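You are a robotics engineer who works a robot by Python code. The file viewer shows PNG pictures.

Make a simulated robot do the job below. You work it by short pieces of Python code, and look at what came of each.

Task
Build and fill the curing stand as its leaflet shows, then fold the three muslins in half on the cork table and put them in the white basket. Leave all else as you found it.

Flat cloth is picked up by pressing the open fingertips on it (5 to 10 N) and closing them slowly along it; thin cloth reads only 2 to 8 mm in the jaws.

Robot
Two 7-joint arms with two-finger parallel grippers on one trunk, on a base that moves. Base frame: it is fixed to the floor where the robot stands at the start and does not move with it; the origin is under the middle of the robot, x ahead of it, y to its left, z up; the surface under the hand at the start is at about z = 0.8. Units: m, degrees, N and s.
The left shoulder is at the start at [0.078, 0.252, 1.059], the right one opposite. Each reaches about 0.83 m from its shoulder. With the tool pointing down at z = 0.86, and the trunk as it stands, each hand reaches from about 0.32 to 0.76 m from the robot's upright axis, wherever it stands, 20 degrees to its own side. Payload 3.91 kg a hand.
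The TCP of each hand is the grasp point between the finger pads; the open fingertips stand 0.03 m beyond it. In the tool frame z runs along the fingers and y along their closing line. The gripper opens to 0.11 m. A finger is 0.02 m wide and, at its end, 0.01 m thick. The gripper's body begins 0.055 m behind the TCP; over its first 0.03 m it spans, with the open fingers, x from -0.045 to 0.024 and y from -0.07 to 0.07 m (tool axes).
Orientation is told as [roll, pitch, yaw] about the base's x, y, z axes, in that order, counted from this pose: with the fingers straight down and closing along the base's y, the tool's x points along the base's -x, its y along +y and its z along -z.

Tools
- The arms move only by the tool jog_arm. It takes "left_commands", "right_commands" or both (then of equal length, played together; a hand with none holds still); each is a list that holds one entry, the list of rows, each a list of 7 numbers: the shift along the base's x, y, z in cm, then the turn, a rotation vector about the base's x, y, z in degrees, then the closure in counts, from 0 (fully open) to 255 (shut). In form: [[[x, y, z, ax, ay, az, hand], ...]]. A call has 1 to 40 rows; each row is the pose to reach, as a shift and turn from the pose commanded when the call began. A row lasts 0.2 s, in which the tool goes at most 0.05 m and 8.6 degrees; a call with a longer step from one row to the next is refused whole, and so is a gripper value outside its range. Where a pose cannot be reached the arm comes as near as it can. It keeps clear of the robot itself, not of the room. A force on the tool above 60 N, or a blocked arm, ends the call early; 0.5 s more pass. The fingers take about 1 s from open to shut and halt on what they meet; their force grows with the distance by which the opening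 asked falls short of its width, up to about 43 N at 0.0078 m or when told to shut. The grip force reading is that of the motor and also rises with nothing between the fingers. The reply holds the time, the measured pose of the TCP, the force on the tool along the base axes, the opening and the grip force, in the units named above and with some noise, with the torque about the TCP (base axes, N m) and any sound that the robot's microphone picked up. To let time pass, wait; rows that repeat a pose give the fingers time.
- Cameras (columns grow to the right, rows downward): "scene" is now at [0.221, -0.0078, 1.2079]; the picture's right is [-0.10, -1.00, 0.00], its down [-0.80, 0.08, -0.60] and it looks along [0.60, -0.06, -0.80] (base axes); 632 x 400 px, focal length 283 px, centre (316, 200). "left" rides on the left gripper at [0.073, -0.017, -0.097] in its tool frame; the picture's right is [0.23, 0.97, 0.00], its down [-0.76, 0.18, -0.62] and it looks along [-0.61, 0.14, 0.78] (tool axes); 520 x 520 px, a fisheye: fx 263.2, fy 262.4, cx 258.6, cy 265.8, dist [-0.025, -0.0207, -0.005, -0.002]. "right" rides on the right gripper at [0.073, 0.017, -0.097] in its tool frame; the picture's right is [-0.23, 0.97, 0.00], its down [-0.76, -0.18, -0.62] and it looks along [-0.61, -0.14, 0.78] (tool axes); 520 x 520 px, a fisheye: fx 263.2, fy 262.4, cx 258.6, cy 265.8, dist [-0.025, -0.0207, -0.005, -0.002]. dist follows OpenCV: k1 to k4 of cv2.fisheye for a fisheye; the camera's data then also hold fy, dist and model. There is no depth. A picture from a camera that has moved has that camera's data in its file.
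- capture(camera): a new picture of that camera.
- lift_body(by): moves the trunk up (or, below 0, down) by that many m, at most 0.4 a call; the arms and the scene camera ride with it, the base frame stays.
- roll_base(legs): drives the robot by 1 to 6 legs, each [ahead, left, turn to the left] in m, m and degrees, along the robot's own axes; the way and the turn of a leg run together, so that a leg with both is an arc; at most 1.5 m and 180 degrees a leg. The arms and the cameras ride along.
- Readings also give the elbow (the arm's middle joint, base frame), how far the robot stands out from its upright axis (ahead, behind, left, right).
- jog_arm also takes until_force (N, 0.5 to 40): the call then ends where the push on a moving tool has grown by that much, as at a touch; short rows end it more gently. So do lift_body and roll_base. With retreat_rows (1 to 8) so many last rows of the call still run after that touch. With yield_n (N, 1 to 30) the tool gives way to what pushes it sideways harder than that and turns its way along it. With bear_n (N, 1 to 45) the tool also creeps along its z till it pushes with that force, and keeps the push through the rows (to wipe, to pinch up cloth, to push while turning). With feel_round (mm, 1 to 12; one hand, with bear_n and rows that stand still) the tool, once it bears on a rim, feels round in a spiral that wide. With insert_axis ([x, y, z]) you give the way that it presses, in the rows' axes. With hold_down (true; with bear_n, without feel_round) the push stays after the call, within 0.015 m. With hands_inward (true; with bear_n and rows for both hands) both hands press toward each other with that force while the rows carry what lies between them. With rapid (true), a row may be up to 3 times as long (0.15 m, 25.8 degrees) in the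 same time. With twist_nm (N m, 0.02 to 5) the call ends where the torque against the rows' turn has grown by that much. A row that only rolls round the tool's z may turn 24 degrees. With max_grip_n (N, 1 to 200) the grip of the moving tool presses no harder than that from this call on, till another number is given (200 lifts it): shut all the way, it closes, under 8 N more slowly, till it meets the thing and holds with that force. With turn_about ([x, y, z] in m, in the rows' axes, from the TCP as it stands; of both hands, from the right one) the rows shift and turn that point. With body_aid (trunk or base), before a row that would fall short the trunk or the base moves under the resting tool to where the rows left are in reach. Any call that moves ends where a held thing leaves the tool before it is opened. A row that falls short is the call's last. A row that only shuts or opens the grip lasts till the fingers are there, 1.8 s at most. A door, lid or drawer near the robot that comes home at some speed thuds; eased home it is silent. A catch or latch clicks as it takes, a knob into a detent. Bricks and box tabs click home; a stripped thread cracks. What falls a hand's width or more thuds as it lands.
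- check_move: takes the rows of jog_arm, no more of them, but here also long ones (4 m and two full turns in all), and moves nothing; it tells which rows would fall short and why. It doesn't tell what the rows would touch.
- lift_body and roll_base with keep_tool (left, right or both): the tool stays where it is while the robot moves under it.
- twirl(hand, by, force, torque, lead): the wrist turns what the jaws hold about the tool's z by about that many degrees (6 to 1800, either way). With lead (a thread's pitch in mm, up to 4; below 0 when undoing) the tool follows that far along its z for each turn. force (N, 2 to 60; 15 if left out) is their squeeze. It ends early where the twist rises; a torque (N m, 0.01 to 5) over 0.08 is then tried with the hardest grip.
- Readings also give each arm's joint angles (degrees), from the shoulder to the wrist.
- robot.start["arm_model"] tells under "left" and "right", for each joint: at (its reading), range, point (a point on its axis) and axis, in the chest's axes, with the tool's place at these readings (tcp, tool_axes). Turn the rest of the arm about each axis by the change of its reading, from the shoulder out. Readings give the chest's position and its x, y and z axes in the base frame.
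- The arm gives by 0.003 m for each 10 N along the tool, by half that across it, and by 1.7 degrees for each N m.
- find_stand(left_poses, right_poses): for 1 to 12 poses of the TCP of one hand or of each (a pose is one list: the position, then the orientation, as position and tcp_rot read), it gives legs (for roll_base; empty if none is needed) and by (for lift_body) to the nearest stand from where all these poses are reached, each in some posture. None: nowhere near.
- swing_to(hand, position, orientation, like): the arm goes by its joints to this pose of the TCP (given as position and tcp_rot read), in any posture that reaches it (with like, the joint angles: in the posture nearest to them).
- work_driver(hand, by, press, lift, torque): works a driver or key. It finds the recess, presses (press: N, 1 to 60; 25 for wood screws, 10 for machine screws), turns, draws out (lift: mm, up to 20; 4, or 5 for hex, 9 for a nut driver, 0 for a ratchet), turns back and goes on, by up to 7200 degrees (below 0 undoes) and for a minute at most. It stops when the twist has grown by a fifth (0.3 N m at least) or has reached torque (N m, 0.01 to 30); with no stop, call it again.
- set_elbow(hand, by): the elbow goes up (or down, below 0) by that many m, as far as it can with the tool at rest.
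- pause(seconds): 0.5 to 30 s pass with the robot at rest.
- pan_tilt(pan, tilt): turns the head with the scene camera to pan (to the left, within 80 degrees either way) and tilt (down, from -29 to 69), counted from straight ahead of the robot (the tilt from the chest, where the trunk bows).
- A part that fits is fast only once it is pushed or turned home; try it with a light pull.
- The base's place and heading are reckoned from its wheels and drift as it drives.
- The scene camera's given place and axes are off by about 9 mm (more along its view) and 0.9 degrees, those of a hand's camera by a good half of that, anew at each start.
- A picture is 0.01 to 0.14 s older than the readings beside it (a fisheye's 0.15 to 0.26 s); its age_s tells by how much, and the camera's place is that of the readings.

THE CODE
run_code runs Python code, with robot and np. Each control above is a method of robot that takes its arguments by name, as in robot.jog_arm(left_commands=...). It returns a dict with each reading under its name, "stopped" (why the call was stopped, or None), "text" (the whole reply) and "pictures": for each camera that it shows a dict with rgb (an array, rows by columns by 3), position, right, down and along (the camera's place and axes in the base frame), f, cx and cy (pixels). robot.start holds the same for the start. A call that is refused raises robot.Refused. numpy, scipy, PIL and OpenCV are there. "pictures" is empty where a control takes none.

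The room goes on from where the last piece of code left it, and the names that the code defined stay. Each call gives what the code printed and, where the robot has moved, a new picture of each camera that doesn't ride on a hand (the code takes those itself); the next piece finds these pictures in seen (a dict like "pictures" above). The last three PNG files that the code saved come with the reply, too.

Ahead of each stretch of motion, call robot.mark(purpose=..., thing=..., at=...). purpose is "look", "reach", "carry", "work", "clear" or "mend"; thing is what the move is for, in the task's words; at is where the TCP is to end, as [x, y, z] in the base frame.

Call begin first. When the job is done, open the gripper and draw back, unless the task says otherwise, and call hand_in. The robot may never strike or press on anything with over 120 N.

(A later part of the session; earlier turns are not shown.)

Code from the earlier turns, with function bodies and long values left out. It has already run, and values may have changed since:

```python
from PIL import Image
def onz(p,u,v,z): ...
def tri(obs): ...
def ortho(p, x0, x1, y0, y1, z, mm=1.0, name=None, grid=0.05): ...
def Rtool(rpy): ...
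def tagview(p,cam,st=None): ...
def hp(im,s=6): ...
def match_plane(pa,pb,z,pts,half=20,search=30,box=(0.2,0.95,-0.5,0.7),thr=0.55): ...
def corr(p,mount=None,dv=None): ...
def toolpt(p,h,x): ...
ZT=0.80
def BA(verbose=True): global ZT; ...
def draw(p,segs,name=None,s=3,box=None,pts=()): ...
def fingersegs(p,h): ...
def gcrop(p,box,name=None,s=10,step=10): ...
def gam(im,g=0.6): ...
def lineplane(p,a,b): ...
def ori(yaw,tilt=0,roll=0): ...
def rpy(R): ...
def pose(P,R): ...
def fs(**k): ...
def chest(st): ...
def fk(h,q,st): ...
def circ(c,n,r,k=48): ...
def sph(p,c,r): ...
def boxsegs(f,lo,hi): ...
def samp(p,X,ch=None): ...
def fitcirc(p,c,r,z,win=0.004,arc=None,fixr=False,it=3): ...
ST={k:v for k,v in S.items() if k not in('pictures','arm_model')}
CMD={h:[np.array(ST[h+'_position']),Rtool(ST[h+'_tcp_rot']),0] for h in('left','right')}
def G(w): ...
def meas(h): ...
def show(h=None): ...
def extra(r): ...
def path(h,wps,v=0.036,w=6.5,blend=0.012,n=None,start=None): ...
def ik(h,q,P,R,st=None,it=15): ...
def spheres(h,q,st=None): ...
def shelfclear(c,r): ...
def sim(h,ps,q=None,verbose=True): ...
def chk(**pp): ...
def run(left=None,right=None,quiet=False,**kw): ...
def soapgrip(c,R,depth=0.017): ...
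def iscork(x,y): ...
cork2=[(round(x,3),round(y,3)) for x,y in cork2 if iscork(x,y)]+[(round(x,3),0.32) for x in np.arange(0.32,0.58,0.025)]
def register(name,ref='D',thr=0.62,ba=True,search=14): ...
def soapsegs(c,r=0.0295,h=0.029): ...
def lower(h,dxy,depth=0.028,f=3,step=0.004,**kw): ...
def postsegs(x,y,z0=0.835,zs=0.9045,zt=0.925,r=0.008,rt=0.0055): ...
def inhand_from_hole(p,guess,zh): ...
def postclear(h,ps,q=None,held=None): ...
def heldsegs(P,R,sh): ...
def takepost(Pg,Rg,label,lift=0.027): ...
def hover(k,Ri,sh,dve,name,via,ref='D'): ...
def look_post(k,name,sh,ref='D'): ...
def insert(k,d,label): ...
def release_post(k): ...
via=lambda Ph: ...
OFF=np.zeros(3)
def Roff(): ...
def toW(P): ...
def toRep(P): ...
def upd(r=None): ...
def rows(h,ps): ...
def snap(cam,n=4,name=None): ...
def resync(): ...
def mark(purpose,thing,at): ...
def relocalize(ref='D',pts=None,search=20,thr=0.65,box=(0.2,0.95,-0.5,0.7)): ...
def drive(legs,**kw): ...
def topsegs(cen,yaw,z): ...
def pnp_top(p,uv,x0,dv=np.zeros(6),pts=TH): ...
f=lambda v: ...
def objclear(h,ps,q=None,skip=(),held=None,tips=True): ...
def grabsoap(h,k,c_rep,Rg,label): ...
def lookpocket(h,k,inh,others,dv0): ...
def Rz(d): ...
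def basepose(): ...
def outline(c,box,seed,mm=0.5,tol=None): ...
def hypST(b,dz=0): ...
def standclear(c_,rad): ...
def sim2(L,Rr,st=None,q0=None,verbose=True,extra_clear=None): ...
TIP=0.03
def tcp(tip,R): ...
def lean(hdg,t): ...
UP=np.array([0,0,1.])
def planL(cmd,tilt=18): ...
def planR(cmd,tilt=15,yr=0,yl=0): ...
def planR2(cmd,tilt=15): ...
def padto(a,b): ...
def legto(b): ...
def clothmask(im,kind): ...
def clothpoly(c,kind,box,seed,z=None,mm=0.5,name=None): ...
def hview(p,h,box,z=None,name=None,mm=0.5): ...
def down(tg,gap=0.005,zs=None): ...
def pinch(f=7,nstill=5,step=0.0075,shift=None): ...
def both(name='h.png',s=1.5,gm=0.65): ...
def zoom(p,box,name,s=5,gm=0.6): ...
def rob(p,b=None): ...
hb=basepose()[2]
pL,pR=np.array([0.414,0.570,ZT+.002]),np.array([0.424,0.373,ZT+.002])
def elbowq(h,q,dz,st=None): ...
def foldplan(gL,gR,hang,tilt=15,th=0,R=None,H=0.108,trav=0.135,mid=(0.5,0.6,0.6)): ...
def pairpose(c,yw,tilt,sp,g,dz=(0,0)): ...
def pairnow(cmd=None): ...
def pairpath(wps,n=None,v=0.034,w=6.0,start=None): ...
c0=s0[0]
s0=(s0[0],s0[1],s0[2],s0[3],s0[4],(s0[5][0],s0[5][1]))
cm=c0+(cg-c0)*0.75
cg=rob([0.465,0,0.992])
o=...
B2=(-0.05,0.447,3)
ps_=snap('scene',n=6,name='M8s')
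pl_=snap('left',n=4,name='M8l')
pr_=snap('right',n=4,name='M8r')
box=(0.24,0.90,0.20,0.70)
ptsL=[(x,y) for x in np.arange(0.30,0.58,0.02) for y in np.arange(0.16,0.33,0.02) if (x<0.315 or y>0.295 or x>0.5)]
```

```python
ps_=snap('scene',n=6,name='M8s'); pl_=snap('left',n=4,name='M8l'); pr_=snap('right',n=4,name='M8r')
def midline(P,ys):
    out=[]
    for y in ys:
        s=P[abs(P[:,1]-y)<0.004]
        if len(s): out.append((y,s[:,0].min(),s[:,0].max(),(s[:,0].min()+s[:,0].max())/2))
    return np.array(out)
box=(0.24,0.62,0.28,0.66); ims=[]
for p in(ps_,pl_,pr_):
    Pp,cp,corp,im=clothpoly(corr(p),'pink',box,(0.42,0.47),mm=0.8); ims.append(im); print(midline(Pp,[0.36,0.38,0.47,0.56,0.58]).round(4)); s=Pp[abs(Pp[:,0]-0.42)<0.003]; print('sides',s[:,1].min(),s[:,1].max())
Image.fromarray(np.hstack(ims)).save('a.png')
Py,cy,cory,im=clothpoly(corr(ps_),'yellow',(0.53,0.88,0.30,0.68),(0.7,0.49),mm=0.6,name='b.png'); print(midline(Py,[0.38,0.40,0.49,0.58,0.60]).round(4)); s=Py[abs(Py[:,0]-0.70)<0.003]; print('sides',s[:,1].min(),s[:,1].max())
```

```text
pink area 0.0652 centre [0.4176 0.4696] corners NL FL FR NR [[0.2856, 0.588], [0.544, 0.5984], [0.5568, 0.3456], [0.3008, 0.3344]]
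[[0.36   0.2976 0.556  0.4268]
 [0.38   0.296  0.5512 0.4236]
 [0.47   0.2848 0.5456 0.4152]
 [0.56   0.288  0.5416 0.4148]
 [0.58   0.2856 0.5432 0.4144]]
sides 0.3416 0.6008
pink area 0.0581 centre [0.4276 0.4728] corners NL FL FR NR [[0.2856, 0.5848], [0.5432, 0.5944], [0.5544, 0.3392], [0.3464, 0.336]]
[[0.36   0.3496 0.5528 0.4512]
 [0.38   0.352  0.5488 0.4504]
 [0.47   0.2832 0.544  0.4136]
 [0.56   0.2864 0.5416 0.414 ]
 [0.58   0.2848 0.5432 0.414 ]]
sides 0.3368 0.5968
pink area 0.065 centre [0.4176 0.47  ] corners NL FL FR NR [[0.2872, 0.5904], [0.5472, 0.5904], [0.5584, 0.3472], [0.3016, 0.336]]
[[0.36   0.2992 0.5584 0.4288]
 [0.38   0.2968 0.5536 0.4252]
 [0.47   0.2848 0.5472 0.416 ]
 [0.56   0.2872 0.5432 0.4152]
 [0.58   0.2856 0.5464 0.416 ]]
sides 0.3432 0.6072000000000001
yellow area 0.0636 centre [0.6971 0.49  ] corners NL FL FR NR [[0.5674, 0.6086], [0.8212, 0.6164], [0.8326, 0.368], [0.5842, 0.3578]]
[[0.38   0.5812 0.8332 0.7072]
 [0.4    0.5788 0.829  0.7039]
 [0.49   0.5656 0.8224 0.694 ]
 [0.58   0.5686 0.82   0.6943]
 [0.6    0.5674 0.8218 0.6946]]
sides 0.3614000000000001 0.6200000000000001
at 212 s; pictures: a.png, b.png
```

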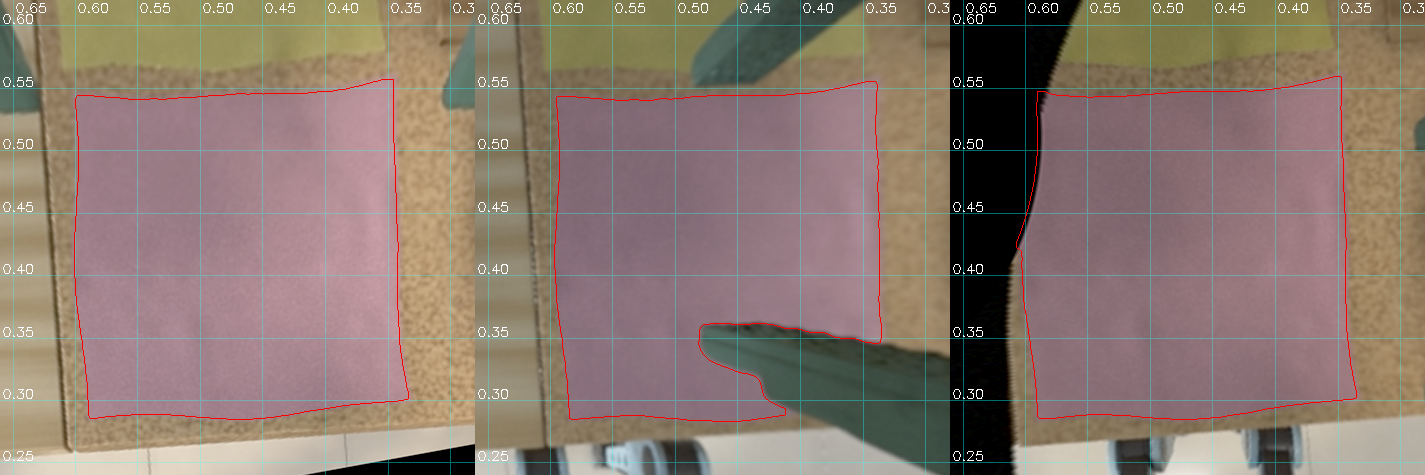

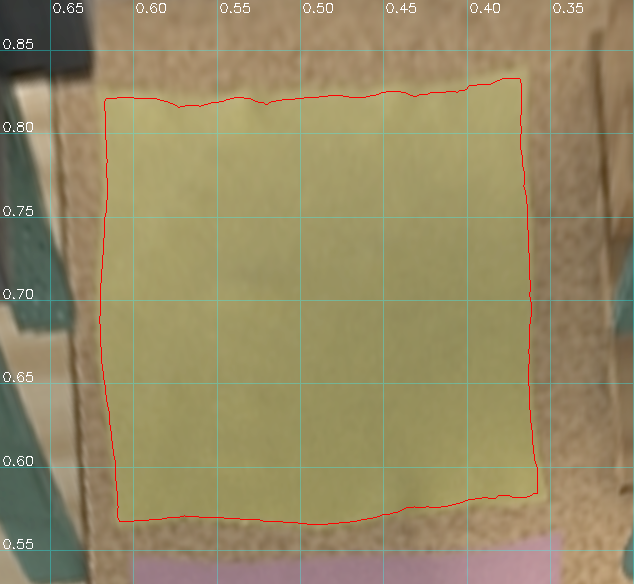

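```python
pL,pR=np.array([0.414,0.567,ZT+.002]),np.array([0.425,0.373,ZT+.002]); cP=(pL+pR)/2; ywP=np.degrees(np.arctan2(-(pL-pR)[0],(pL-pR)[1])); spP=np.linalg.norm(pL-pR); print(ywP,spP)
ap=pairpath([(cP+UP*0.03,ywP,0,spP,G(0.075)),(cP+UP*0.007,None,None,None,None,0.014)])
q1=sim2(ap['left'],ap['right']); fp=foldplan(pL,pR,0.055,15,0); q2=sim2(sum(fp['left'],[]),sum(fp['right'],[]),q0=q1)
chk(left=ap['left']+sum(fp['left'],[]),right=ap['right']+sum(fp['right'],[]))
print(fp['left'][2][-1][0])
```

```text
3.2452549038901686 0.1943116054176898
8 rows err 0.0002 {'shelf': (0.111, 'left', 'body', 0), 'stand': (0.039, 'right', 'fore', 7), 'self': (0.048, 'body', 'cam', 7), 'x': (9,)} limits {'left': (14, 'q6', 0), 'right': (15, 'q6', 0)} 
   qL [121.  30. -92. 110.  87. -87.  -9.] qR [122.  31. -94. 110. -92.  86. -12.] elbows [0.32 0.86 1.05] [0.35 0.07 1.05]
27 rows err 0.0002 {'shelf': (0.098, 'left', 'body', 10), 'stand': (0.037, 'right', 'fore', 0), 'self': (0.046, 'body', 'cam', 2), 'x': (9,)} limits {'left': (5, 'q4', 26), 'right': (4, 'q4', 26)} 
   qL [123.  29. -96. 139.  72. -91.  21.] qR [ 124.   32.  -97.  140. -108.   90.   18.] elbows [0.32 0.86 1.06] [0.35 0.07 1.06]
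check: every row is in reach
[0.3065 0.5599 0.8498]
at 212 s; pictures: scene
```

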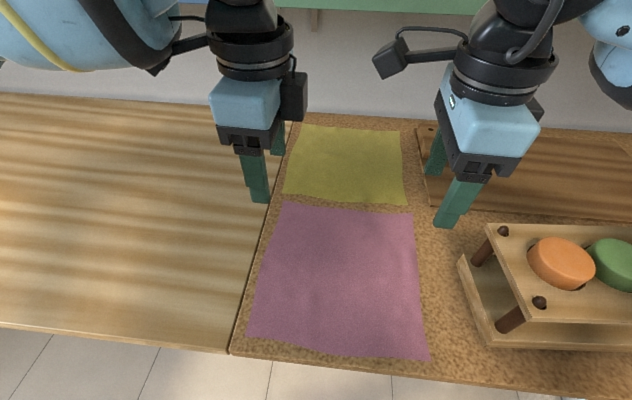

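```python
ap=pairpath([(cP+UP*0.03,ywP,0,spP,G(0.075),0.03),(cP+UP*0.007,None,None,None,None,0.014)],n=11)
for h in ap: ap[h][-1]=pairpose(cP+UP*0.007,ywP,0,spP,G(0.075))[h]
mark('reach','pink muslin',pL+UP*TIP)
r=run(**ap)
def clearnow():
    out={}
    for h in('left','right'):
        sp=spheres(h,ST[h+'_joint angles']); out[h]=(min((round(float(standclear(c,r_)),3),nm) for nm,c,r_ in sp),min((round(float(shelfclear(c,r_)),3),nm) for nm,c,r_ in sp))
    print('clear (stand, shelf)',out); return min(min(a[0],b[0]) for a,b in out.values())
def pinch(f=7,nstill=4,N=10,shift=None,wend=0.012):
    o={}; v=CMD['left'][0]-CMD['right'][0]; v[2]=0; v/=np.linalg.norm(v)
    for h,s in(('left',-1),('right',1)):
        P,R,g=CMD[h]; w0=0.11*(1-g/255); ws=list(np.linspace(w0,wend,N)[1:])+[0]
        sh=np.zeros(3) if shift is None else np.array(shift)
        o[h]=[(P,R,g)]*nstill+[(P+sh*(w0-max(w,0.005))/2+v*s*0.00015*(k+1),R,G(w)) for k,w in enumerate(ws)]; o[h]+=[o[h][-1]]*2
    return run(**o,bear_n=f)
if clearnow()>0.02 and not r['stopped']:
    mark('work','pink muslin',pL+UP*TIP)
    r=pinch()
pl_=snap('left',n=3,name='M9l'); pr_=snap('right',n=3,name='M9r'); both()
```

```text
>> left joints allow a turn about the tool's z of : [160.0, -180.0]
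  >> right joints allow a turn about the tool's z of : [180.0, -160.0]
left P [0.4137 0.5675 0.8414] rpy [-0.2, 0.1, -86.81] F [0.1, -0.3, 0.0] M [0.04, -0.01, 0.01] w 0.0736 gf 0.1 
   q [120.9, 29.7, -92.6, 109.8, 87.7, -87.4, -8.9] elbow [0.321 0.861 1.047]
right P [0.4251 0.3737 0.8416] rpy [-0.0, -0.1, -86.81] F [-0.2, 0.0, 0.1] M [0.01, -0.03, 0.01] w 0.0736 gf 0.1 
   q [121.9, 30.5, -93.7, 109.7, -91.9, 86.6, -11.7] elbow [0.35  0.075 1.052]
t 214.9 stopped None chest [0.0163 0.4577 1.0678] base [-0.0451, 0.4628, 2.9]
clear (stand, shelf) {'left': ((0.245, 'body'), (0.168, 'fore')), 'right': ((0.04, 'fore'), (0.177, 'wrist'))}
  >> left_mean force : [1.29, -3.07, 9.1]
  >> right_mean force : [-2.25, 1.04, 5.44]
  >> left joints allow a turn about the tool's z of : [160.0, -180.0]
  >> right joints allow a turn about the tool's z of : [180.0, -160.0]
left P [0.414  0.5651 0.8357] rpy [0.3, -0.4, -87.01] F [1.9, -3.4, 8.6] M [-0.07, 0.01, 0.0] w 0.0041 gf 18.4 
   q [120.0, 29.6, -92.5, 109.9, 86.4, -86.8, -8.8] elbow [0.322 0.861 1.042]
right P [0.4239 0.3757 0.8364] rpy [-0.2, 0.3, -86.71] F [-2.2, 0.8, 3.9] M [0.06, 0.0, 0.01] w 0.0022 gf 17.5 
   q [120.9, 30.4, -93.5, 109.5, -92.4, 86.2, -11.8] elbow [0.35  0.077 1.047]
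t 222.8 stopped None chest [0.0156 0.4575 1.0678] base [-0.045, 0.4628, 2.9]
at 223 s; pictures: scene, h.png
```

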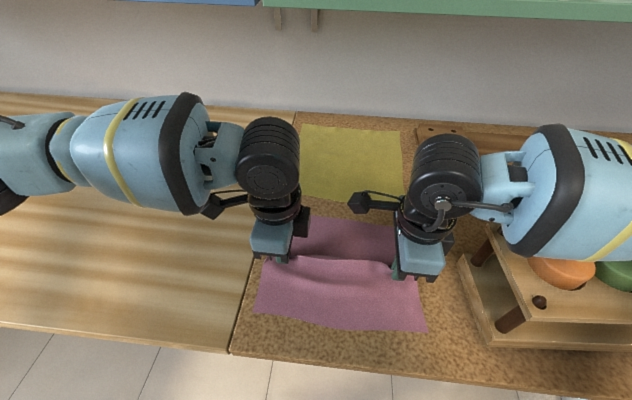

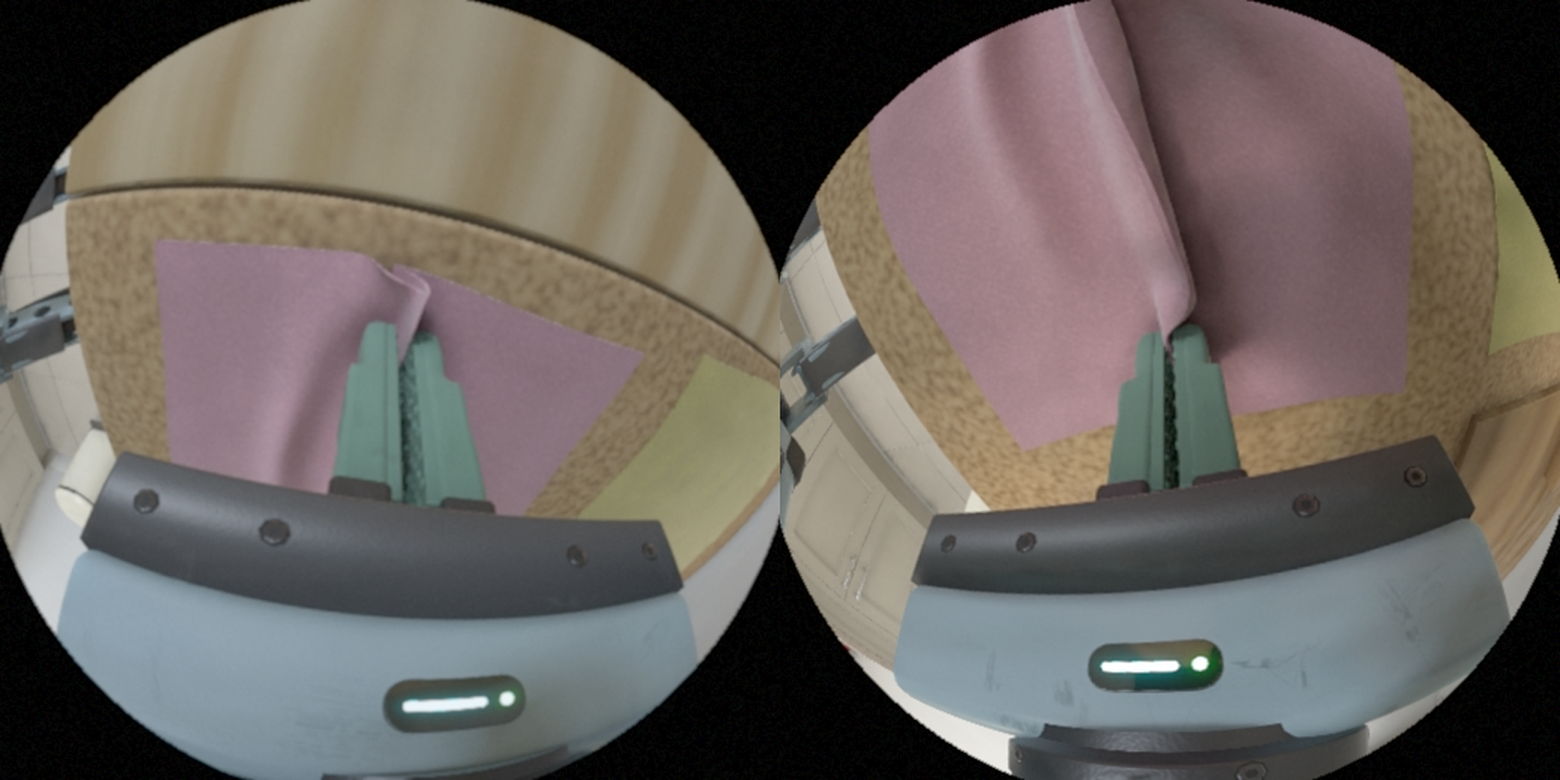

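```python
cl,cr=corr(pl_),corr(pr_)
print('left corners',onz(cl,157/1.5,240/1.5,ZT+.002),onz(cl,645/1.5,353/1.5,ZT+.002),'right corners',onz(cr,(1025-780)/1.5,450/1.5,ZT+.002),onz(cr,(1404-780)/1.5,392/1.5,ZT+.002))
gL,gR=[CMD[h][0]+CMD[h][1][:,2]*TIP for h in('left','right')]; print(gL,gR)
fp=foldplan(gL+[0,0.0005,0],gR-[0,0.0005,0],0.055,15,0,H=0.11)
sim2(sum(fp['left'],[]),sum(fp['right'],[]))
mark('work','pink muslin',fp['left'][0][-1][0])
r=run(left=fp['left'][0],right=fp['right'][0]); clearnow()
pl_=snap('left',n=3,name='M10l'); pr_=snap('right',n=3,name='M10r'); both(); ps_=snap('scene',n=3); gcrop(ps_,(200,120,480,360),'s.png',4)
```

```text
left corners [0.3201 0.5882 0.8044] [0.5207 0.5936 0.8044] right corners [0.3409 0.335  0.8044] [0.529  0.338  0.8044]
[0.4142 0.5649 0.8057] [0.4238 0.3759 0.8064]
27 rows err 0.0002 {'shelf': (0.095, 'left', 'body', 10), 'stand': (0.039, 'right', 'fore', 0), 'self': (0.042, 'body', 'cam', 2), 'x': (9,)} limits {'left': (5, 'q4', 26), 'right': (4, 'q4', 26)} 
   qL [123.  29. -96. 139.  72. -91.  21.] qR [ 124.   31.  -96.  140. -108.   90.   19.] elbows [0.32 0.86 1.06] [0.35 0.07 1.06]
  >> left joints allow a turn about the tool's z of : [150.0, -190.0]
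  >> right joints allow a turn about the tool's z of : [190.0, -150.0]
left P [0.4689 0.5685 0.9416] rpy [-0.3, 0.3, -87.01] F [0.3, -0.9, -0.5] M [0.04, 0.03, -0.01] w 0.0022 gf 16.7 
   q [129.2, 25.7, -86.0, 95.6, 96.8, -96.6, -18.8] elbow [0.328 0.84  1.095]
right P [0.4796 0.3783 0.9442] rpy [0.2, -0.4, -87.01] F [-0.4, 0.3, -0.2] M [0.03, -0.03, 0.02] w 0.0022 gf 17.8 
   q [129.9, 26.3, -86.5, 95.5, -83.2, 96.3, -20.9] elbow [0.356 0.098 1.098]
t 225.5 stopped None chest [0.0161 0.4576 1.0675] base [-0.045, 0.4628, 2.9]
clear (stand, shelf) {'left': ((0.262, 'body'), (0.099, 'body')), 'right': ((0.086, 'elbow'), (0.099, 'body'))}
at 226 s; pictures: scene, h.png, s.png
```

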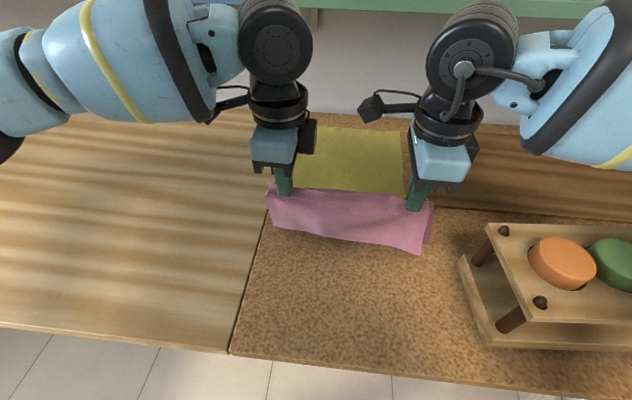

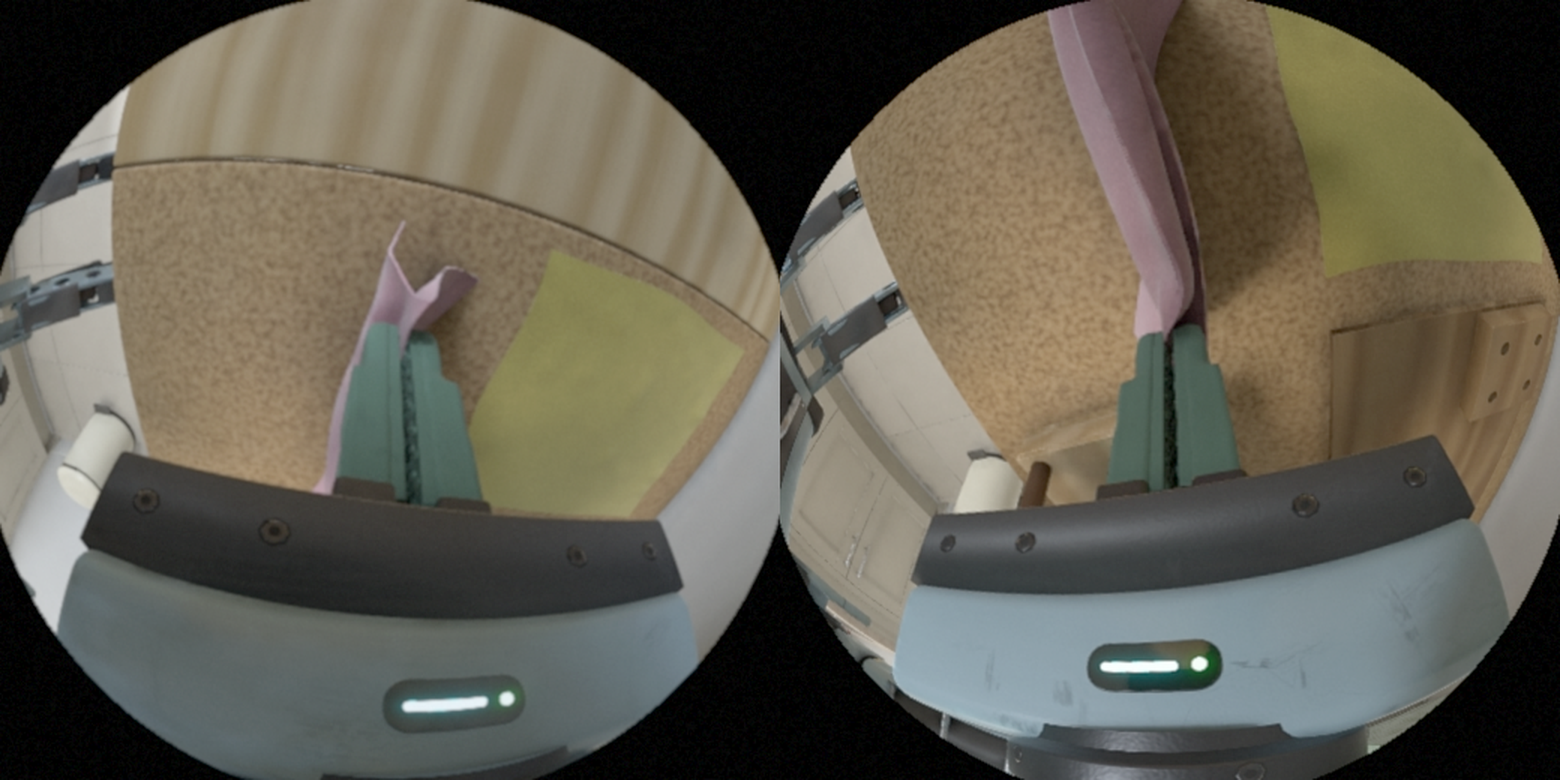

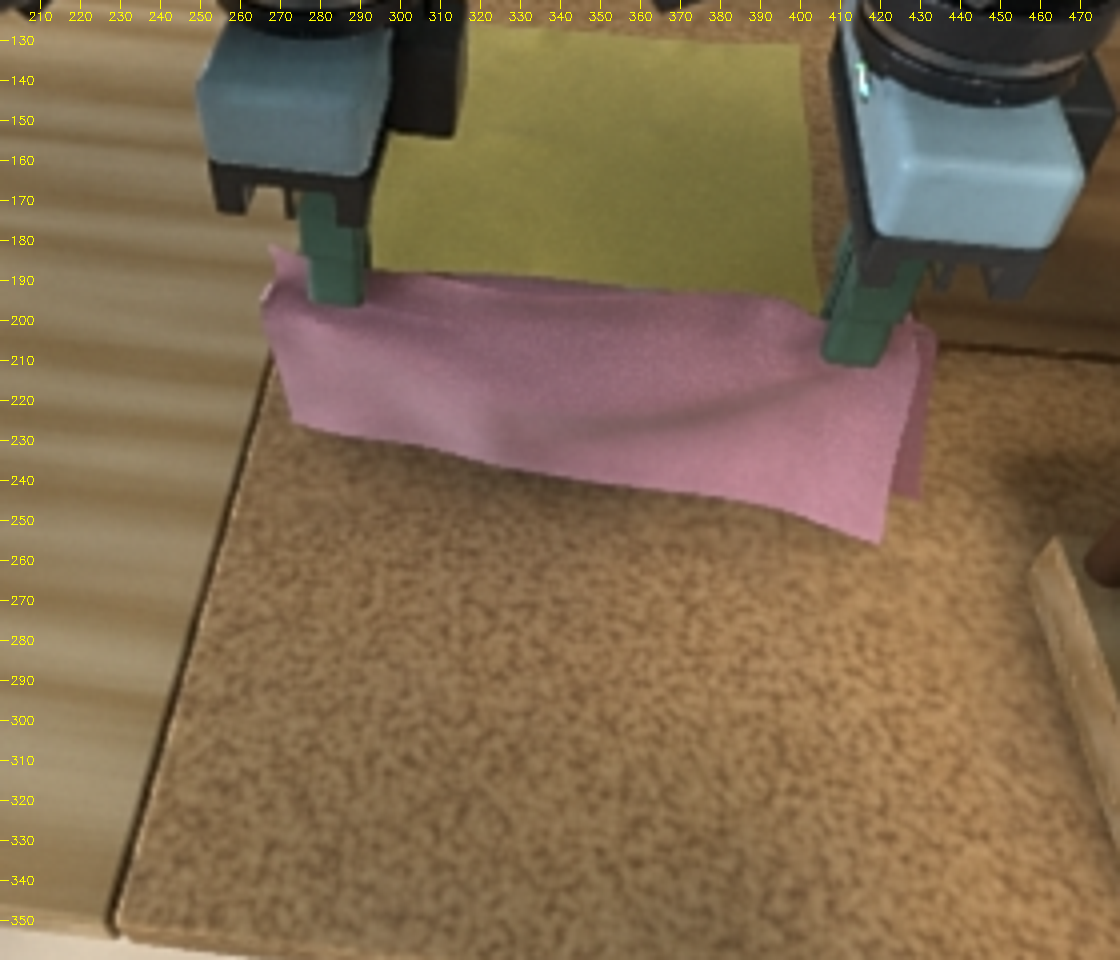

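```python
mark('work','pink muslin',fp['left'][1][-1][0])
r=run(left=fp['left'][1],right=fp['right'][1]); clearnow()
pl_=snap('left',n=3,name='M11l'); pr_=snap('right',n=3,name='M11r'); both(); ps_=snap('scene',n=3); gcrop(ps_,(200,160,480,400),'s.png',4)
```

```text
>> left joints allow a turn about the tool's z of : [200.0, -160.0]
  >> right joints allow a turn about the tool's z of : [170.0, -190.0]
left P [0.3266 0.5612 0.8407] rpy [14.4, 0.2, -86.91] F [1.0, -0.2, 0.0] M [0.0, 0.08, -0.01] w 0.0022 gf 16.6 
   q [121.8, 30.0, -96.1, 135.3, 71.2, -90.2, 16.7] elbow [0.321 0.863 1.049]
right P [0.3367 0.3711 0.8433] rpy [15.2, -0.3, -87.41] F [-0.2, 0.0, -0.3] M [0.04, -0.02, 0.03] w 0.0022 gf 17.4 
   q [122.8, 31.8, -96.7, 136.3, -109.3, 89.4, 14.9] elbow [0.347 0.068 1.054]
t 228.8 stopped None chest [0.0162 0.4576 1.0676] base [-0.045, 0.4628, 2.9]
clear (stand, shelf) {'left': ((0.25, 'body'), (0.214, 'elbow')), 'right': ((0.051, 'elbow'), (0.245, 'elbow'))}
at 229 s; pictures: scene, h.png, s.png
```

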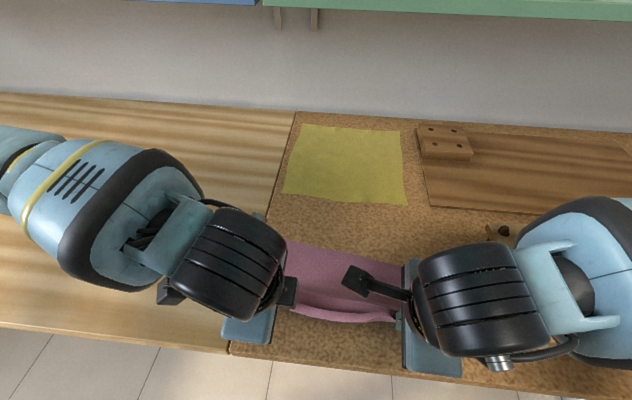

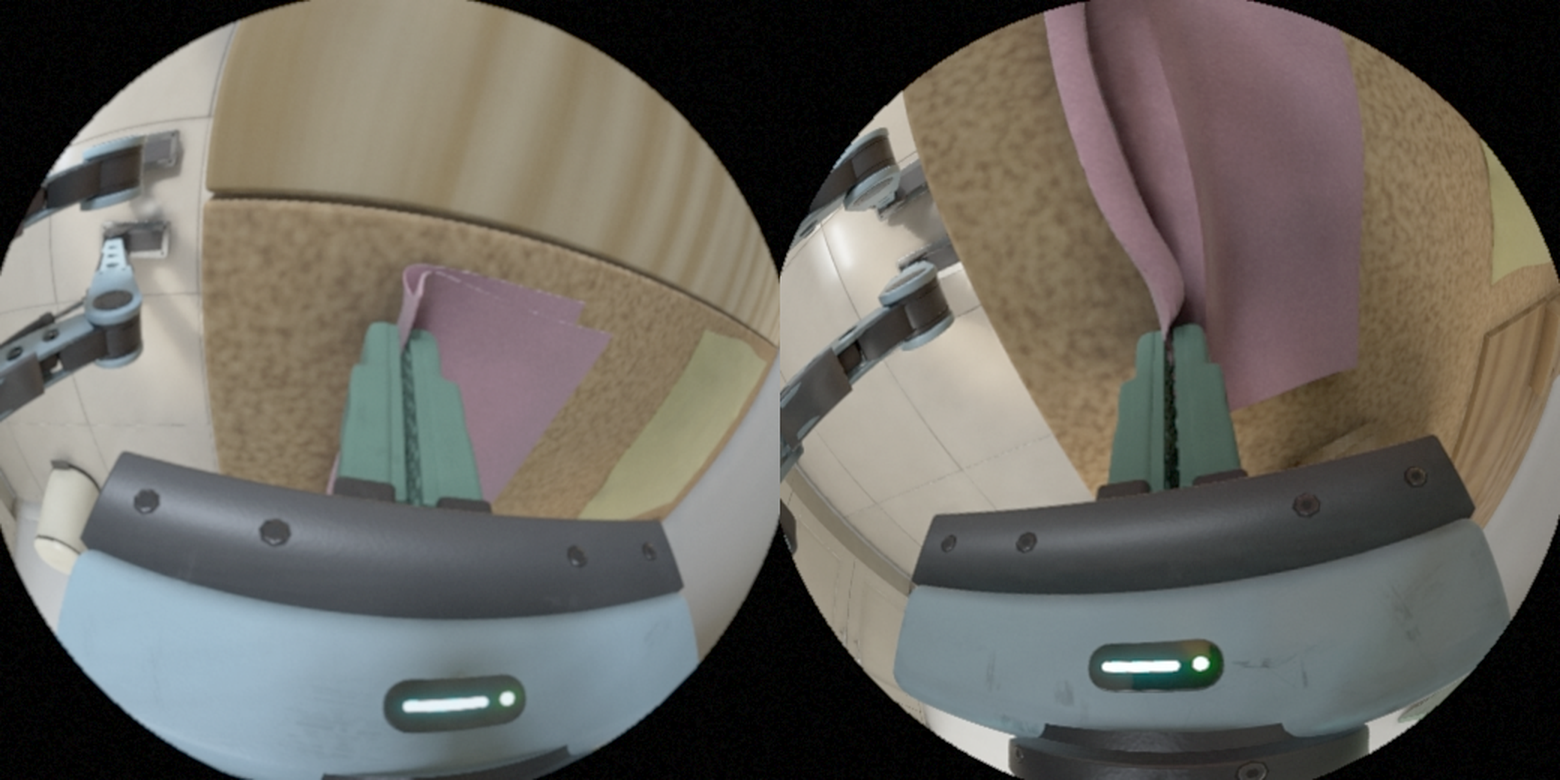

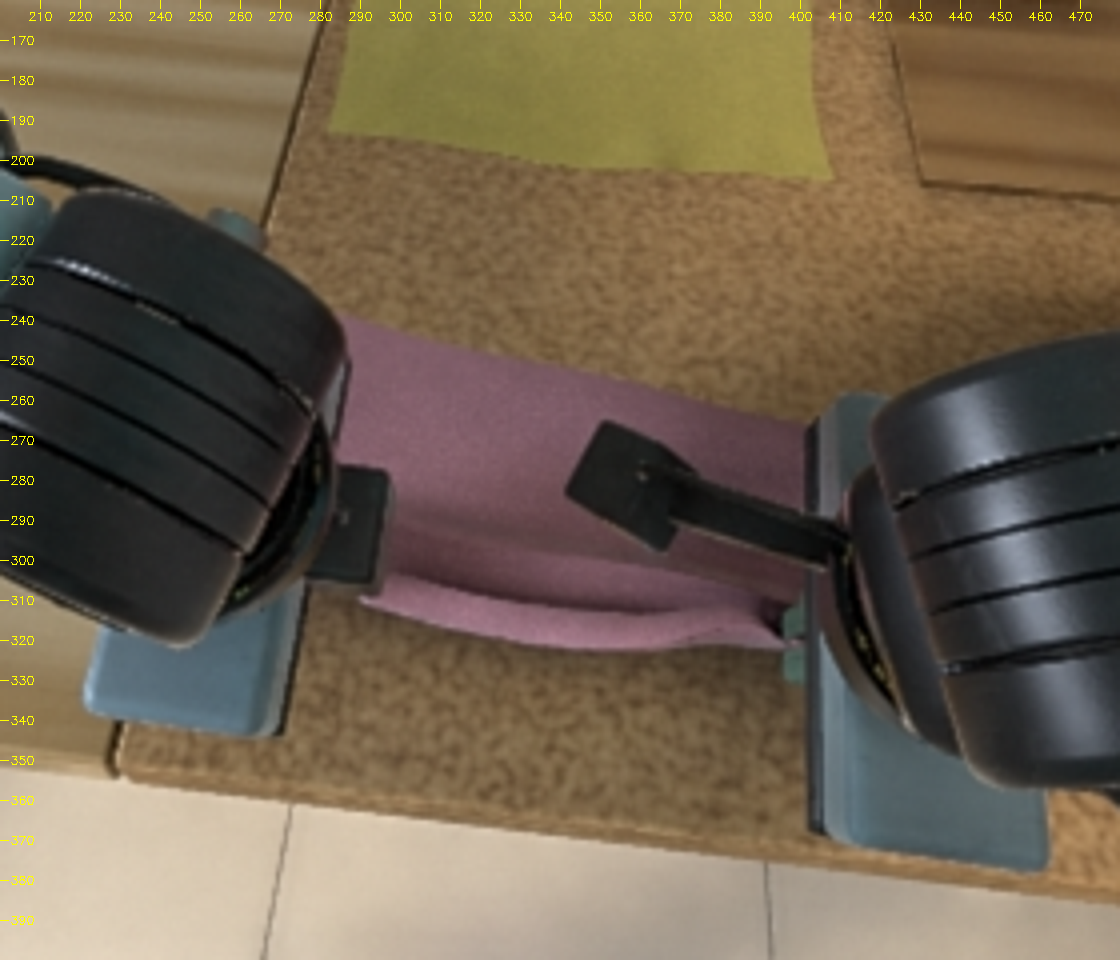

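```python
pl_=snap('left',n=6,name='M11l'); pr_=snap('right',n=6,name='M11r')
box=(0.27,0.52,0.29,0.65)
Image.fromarray(np.vstack([hview(pl_,'left',box,ZT+0.005,mm=0.4),hview(pr_,'right',box,ZT+0.005,mm=0.4)])).save('b.png')
zoom(pl_,(240,150,440,330),'a.png',5,0.9); zoom(pr_,(150,0,410,290),'c.png',4,0.8)
```

```text
at 229 s; pictures: b.png, a.png, c.png
```

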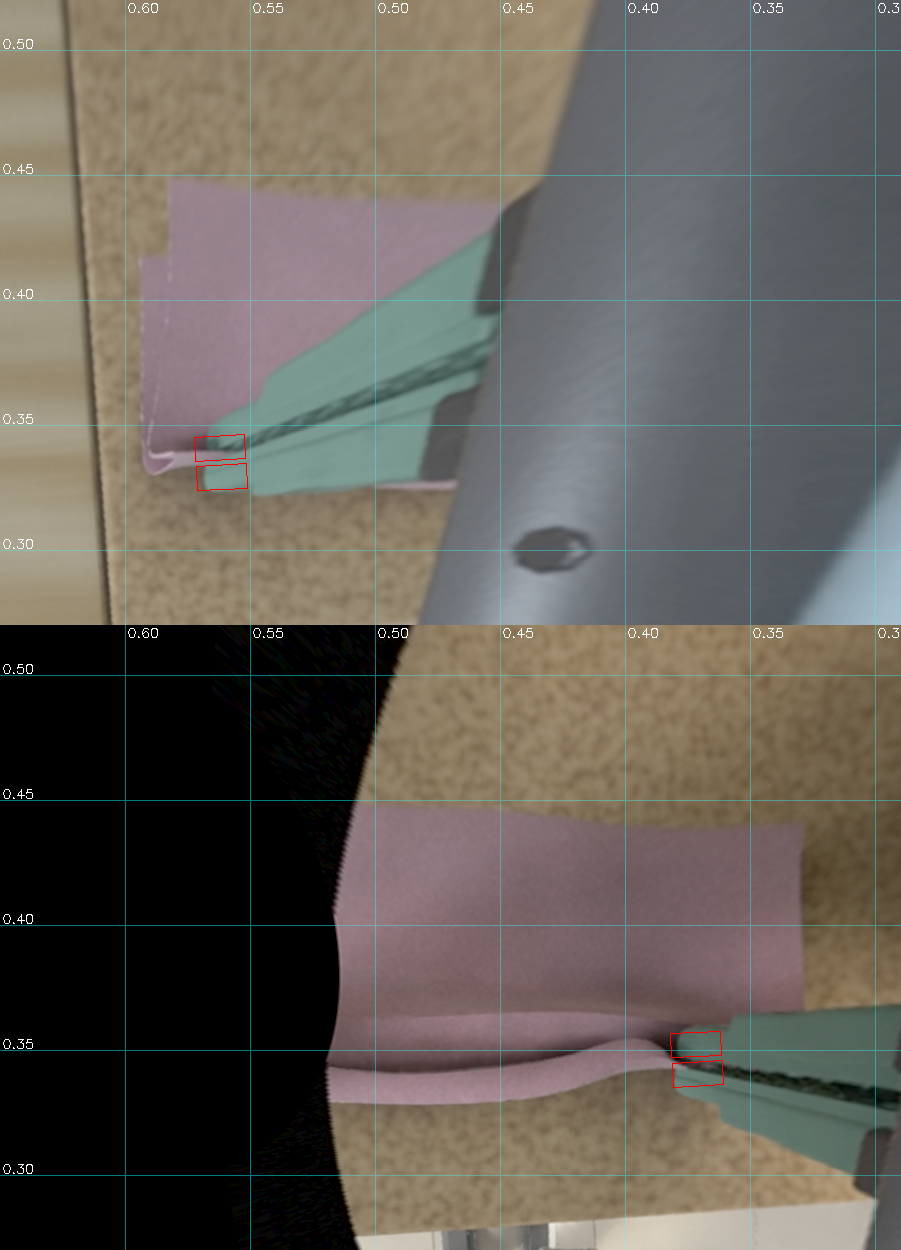

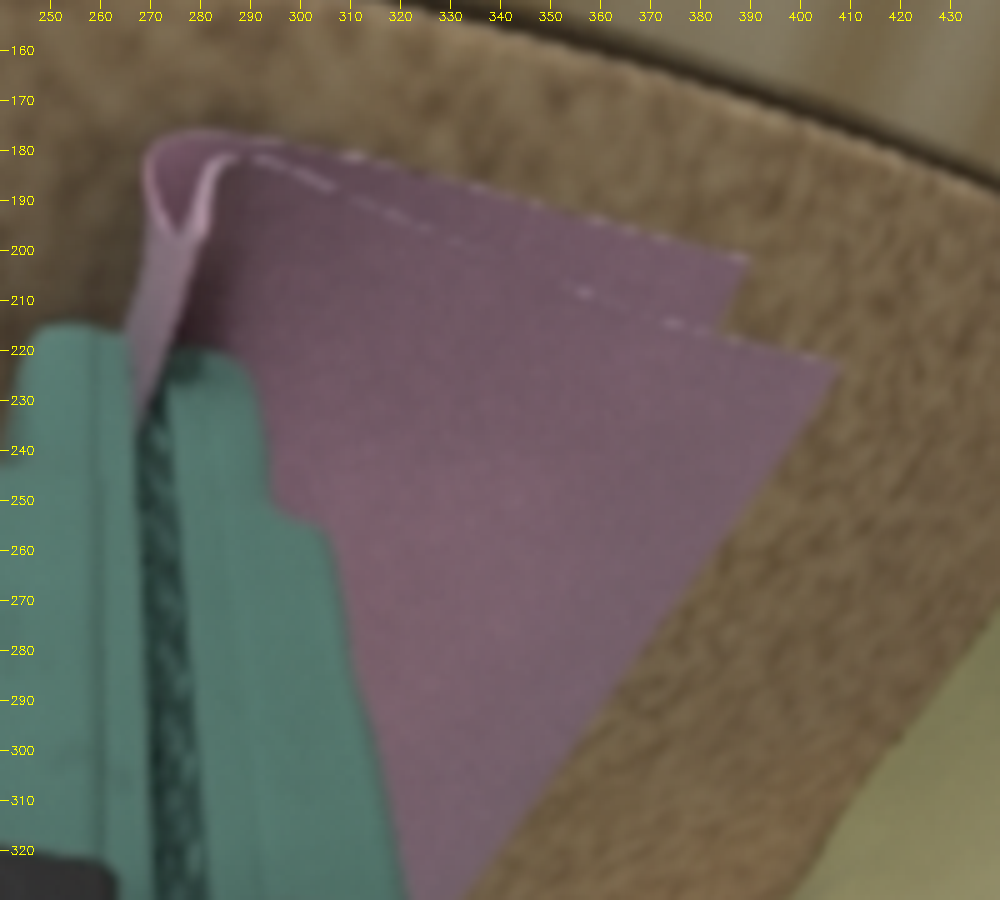

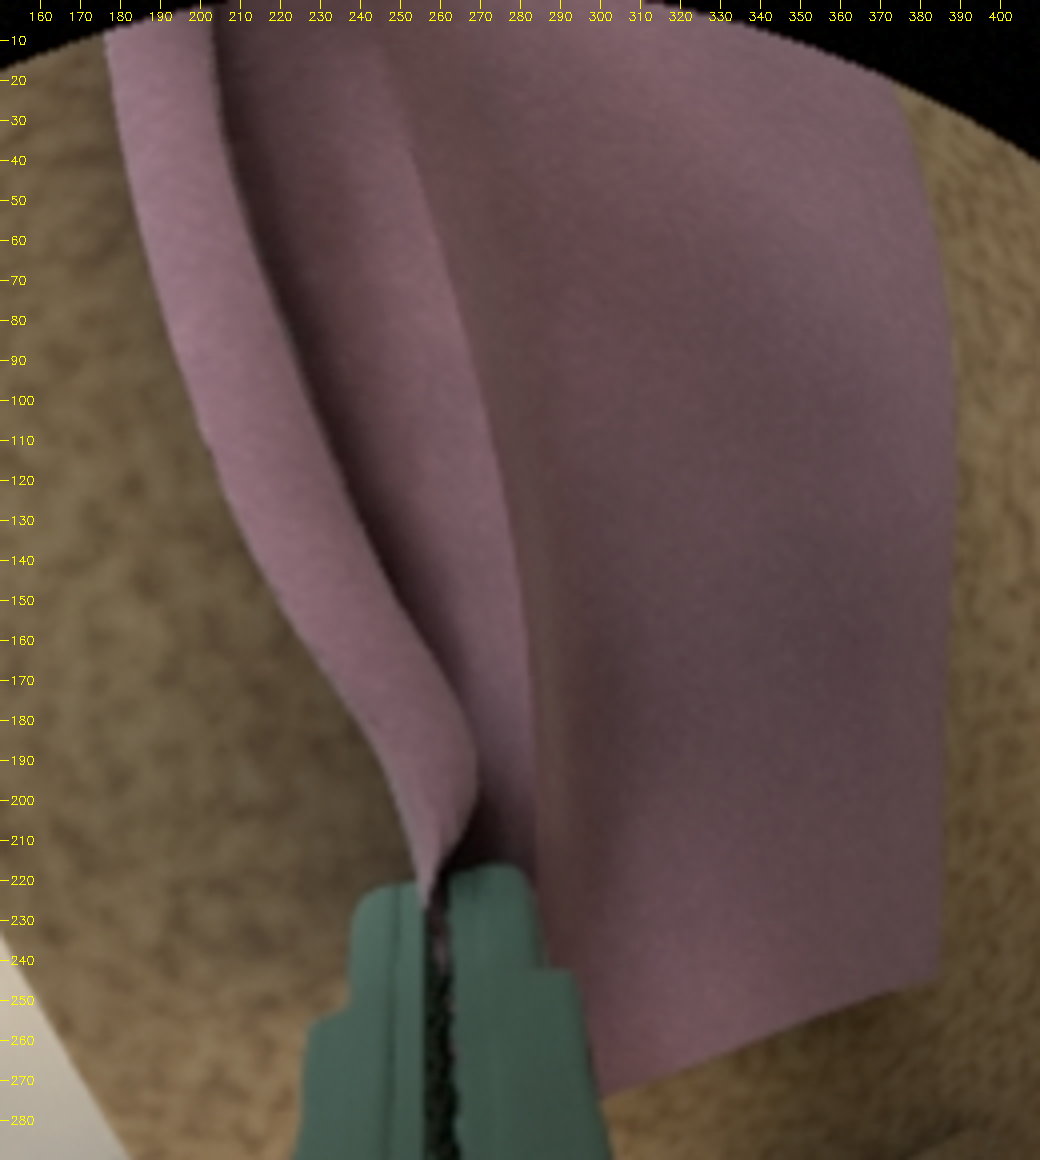

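```python
s0=pairnow(); print(s0); f=Rz(s0[1])@np.array([1.,0,0])
a=pairpath([(s0[0]-f*0.026-UP*0.001,None,9,s0[3]+0.003,None,0.012)],n=4); e=pairpath.end
rel=[pairpose(e[0]-f*0.02*k/3+UP*0.004*k/3,e[1],e[2],e[3],G(0.008+0.040*k/3),dz=e[5]) for k in(1,2,3)]
o={h:a[h]+[p_[h] for p_ in rel] for h in a}
sim2(o['left'],o['right']); chk(**o)
mark('work','pink muslin',o['left'][-1][0])
r=run(**o); clearnow()
pl_=snap('left',n=4,name='M12l'); pr_=snap('right',n=4,name='M12r'); both()
box=(0.25,0.50,0.29,0.65)
Image.fromarray(np.vstack([hview(pl_,'left',box,ZT+0.005,mm=0.5),hview(pr_,'right',box,ZT+0.005,mm=0.5)])).save('b.png')
```

```text
(array([0.3391, 0.4663, 0.8161]), np.float64(2.8834060382985918), np.float64(15.000000000000002), np.float64(0.18826403792449514), 255, (np.float64(-0.0003497258494721267), np.float64(0.0003497258494721267)))
7 rows err 0.0002 {'shelf': (0.212, 'left', 'elbow', 6), 'stand': (0.05, 'right', 'elbow', 3), 'self': (0.043, 'body', 'cam', 0), 'x': (9,)} limits {'left': (4, 'q4', 6), 'right': (3, 'q4', 6)} 
   qL [122.  29. -94. 140.  78. -91.  21.] qR [ 123.   31.  -95.  141. -102.   90.   19.] elbows [0.32 0.86 1.05] [0.35 0.07 1.05]
check: every row is in reach
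  >> left joints allow a turn about the tool's z of : [190.0, -150.0]
  >> right joints allow a turn about the tool's z of : [160.0, -190.0]
left P [0.2837 0.561  0.8447] rpy [8.8, 0.3, -86.71] F [0.4, -0.3, -0.3] M [0.04, 0.02, 0.0] w 0.0477 gf 0.1 
   q [120.9, 29.3, -94.1, 139.6, 77.3, -91.4, 21.5] elbow [0.322 0.859 1.046]
right P [0.2944 0.3675 0.8471] rpy [9.3, -0.2, -87.21] F [0.1, 0.1, -0.3] M [-0.01, 0.01, 0.0] w 0.0477 gf 0.0 
   q [123.0, 31.4, -95.5, 140.5, -102.5, 89.5, 19.0] elbow [0.348 0.071 1.056]
t 230.5 stopped None chest [0.0161 0.4576 1.0676] base [-0.0451, 0.4628, 2.9]
clear (stand, shelf) {'left': ((0.255, 'body'), (0.214, 'elbow')), 'right': ((0.052, 'elbow'), (0.243, 'elbow'))}
at 231 s; pictures: scene, h.png, b.png
```

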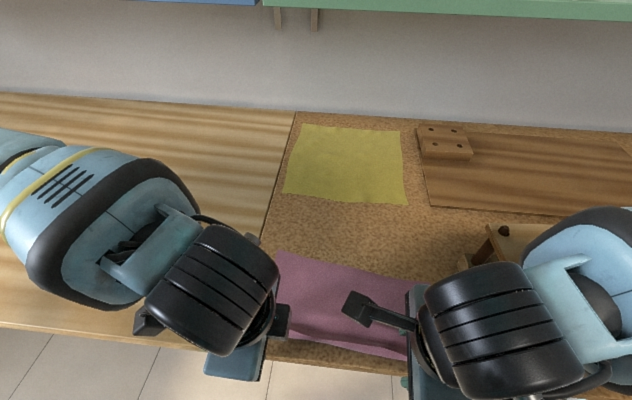

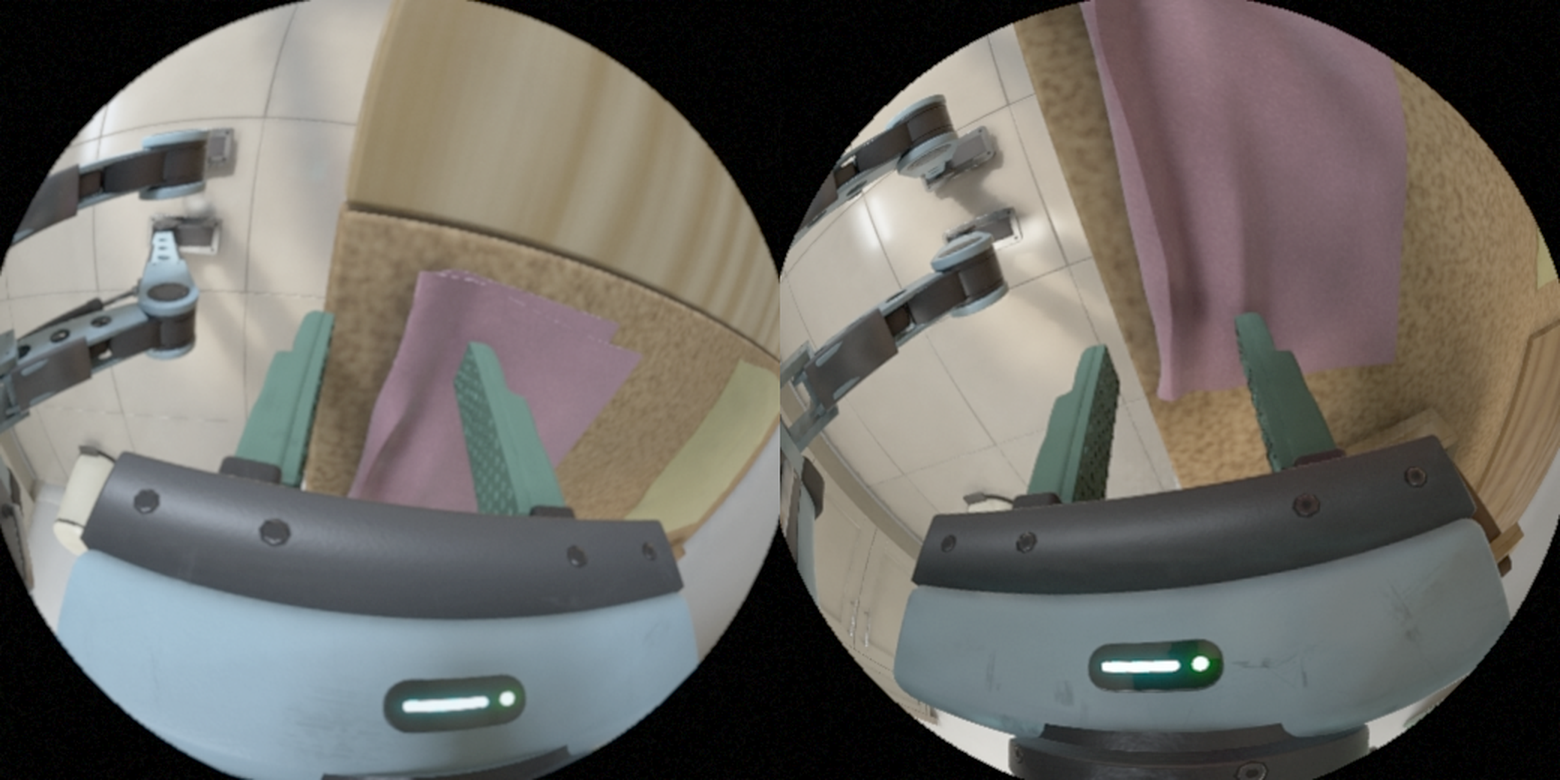

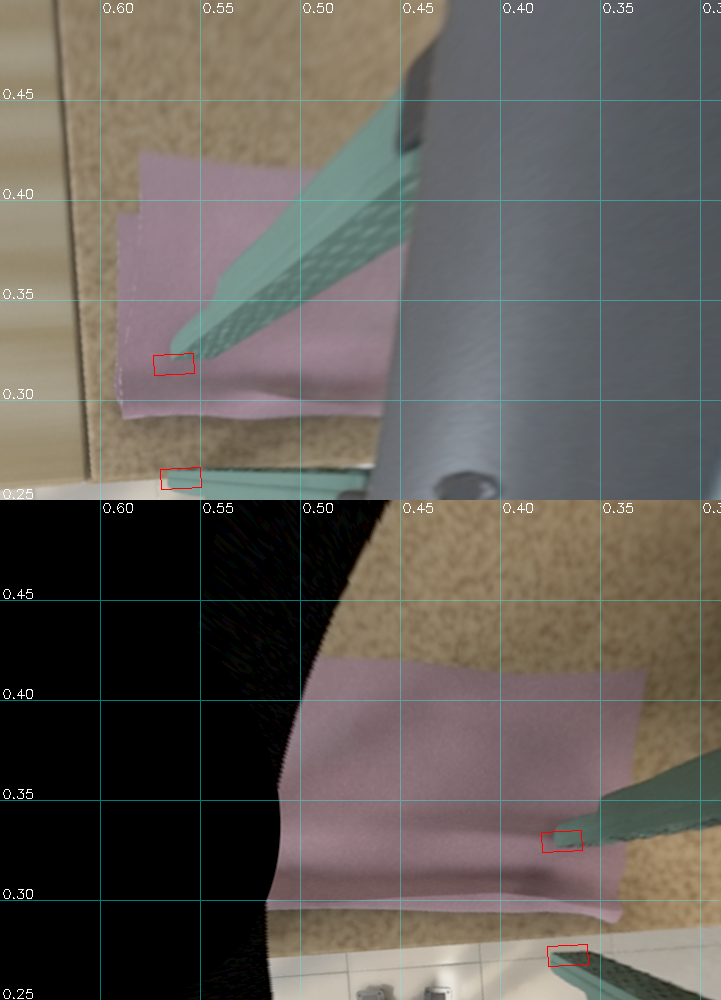

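```python
ps_=snap('scene',n=6,name='M12s'); pl_=snap('left',n=6,name='M12l'); pr_=snap('right',n=6,name='M12r')
zoom(ps_,(255,235,425,380),'s.png',6,0.9); zoom(pl_,(220,160,440,340),'a.png',5,0.9); zoom(pr_,(180,0,440,290),'c.png',4,0.8)
```

```text
at 231 s; pictures: s.png, a.png, c.png
```

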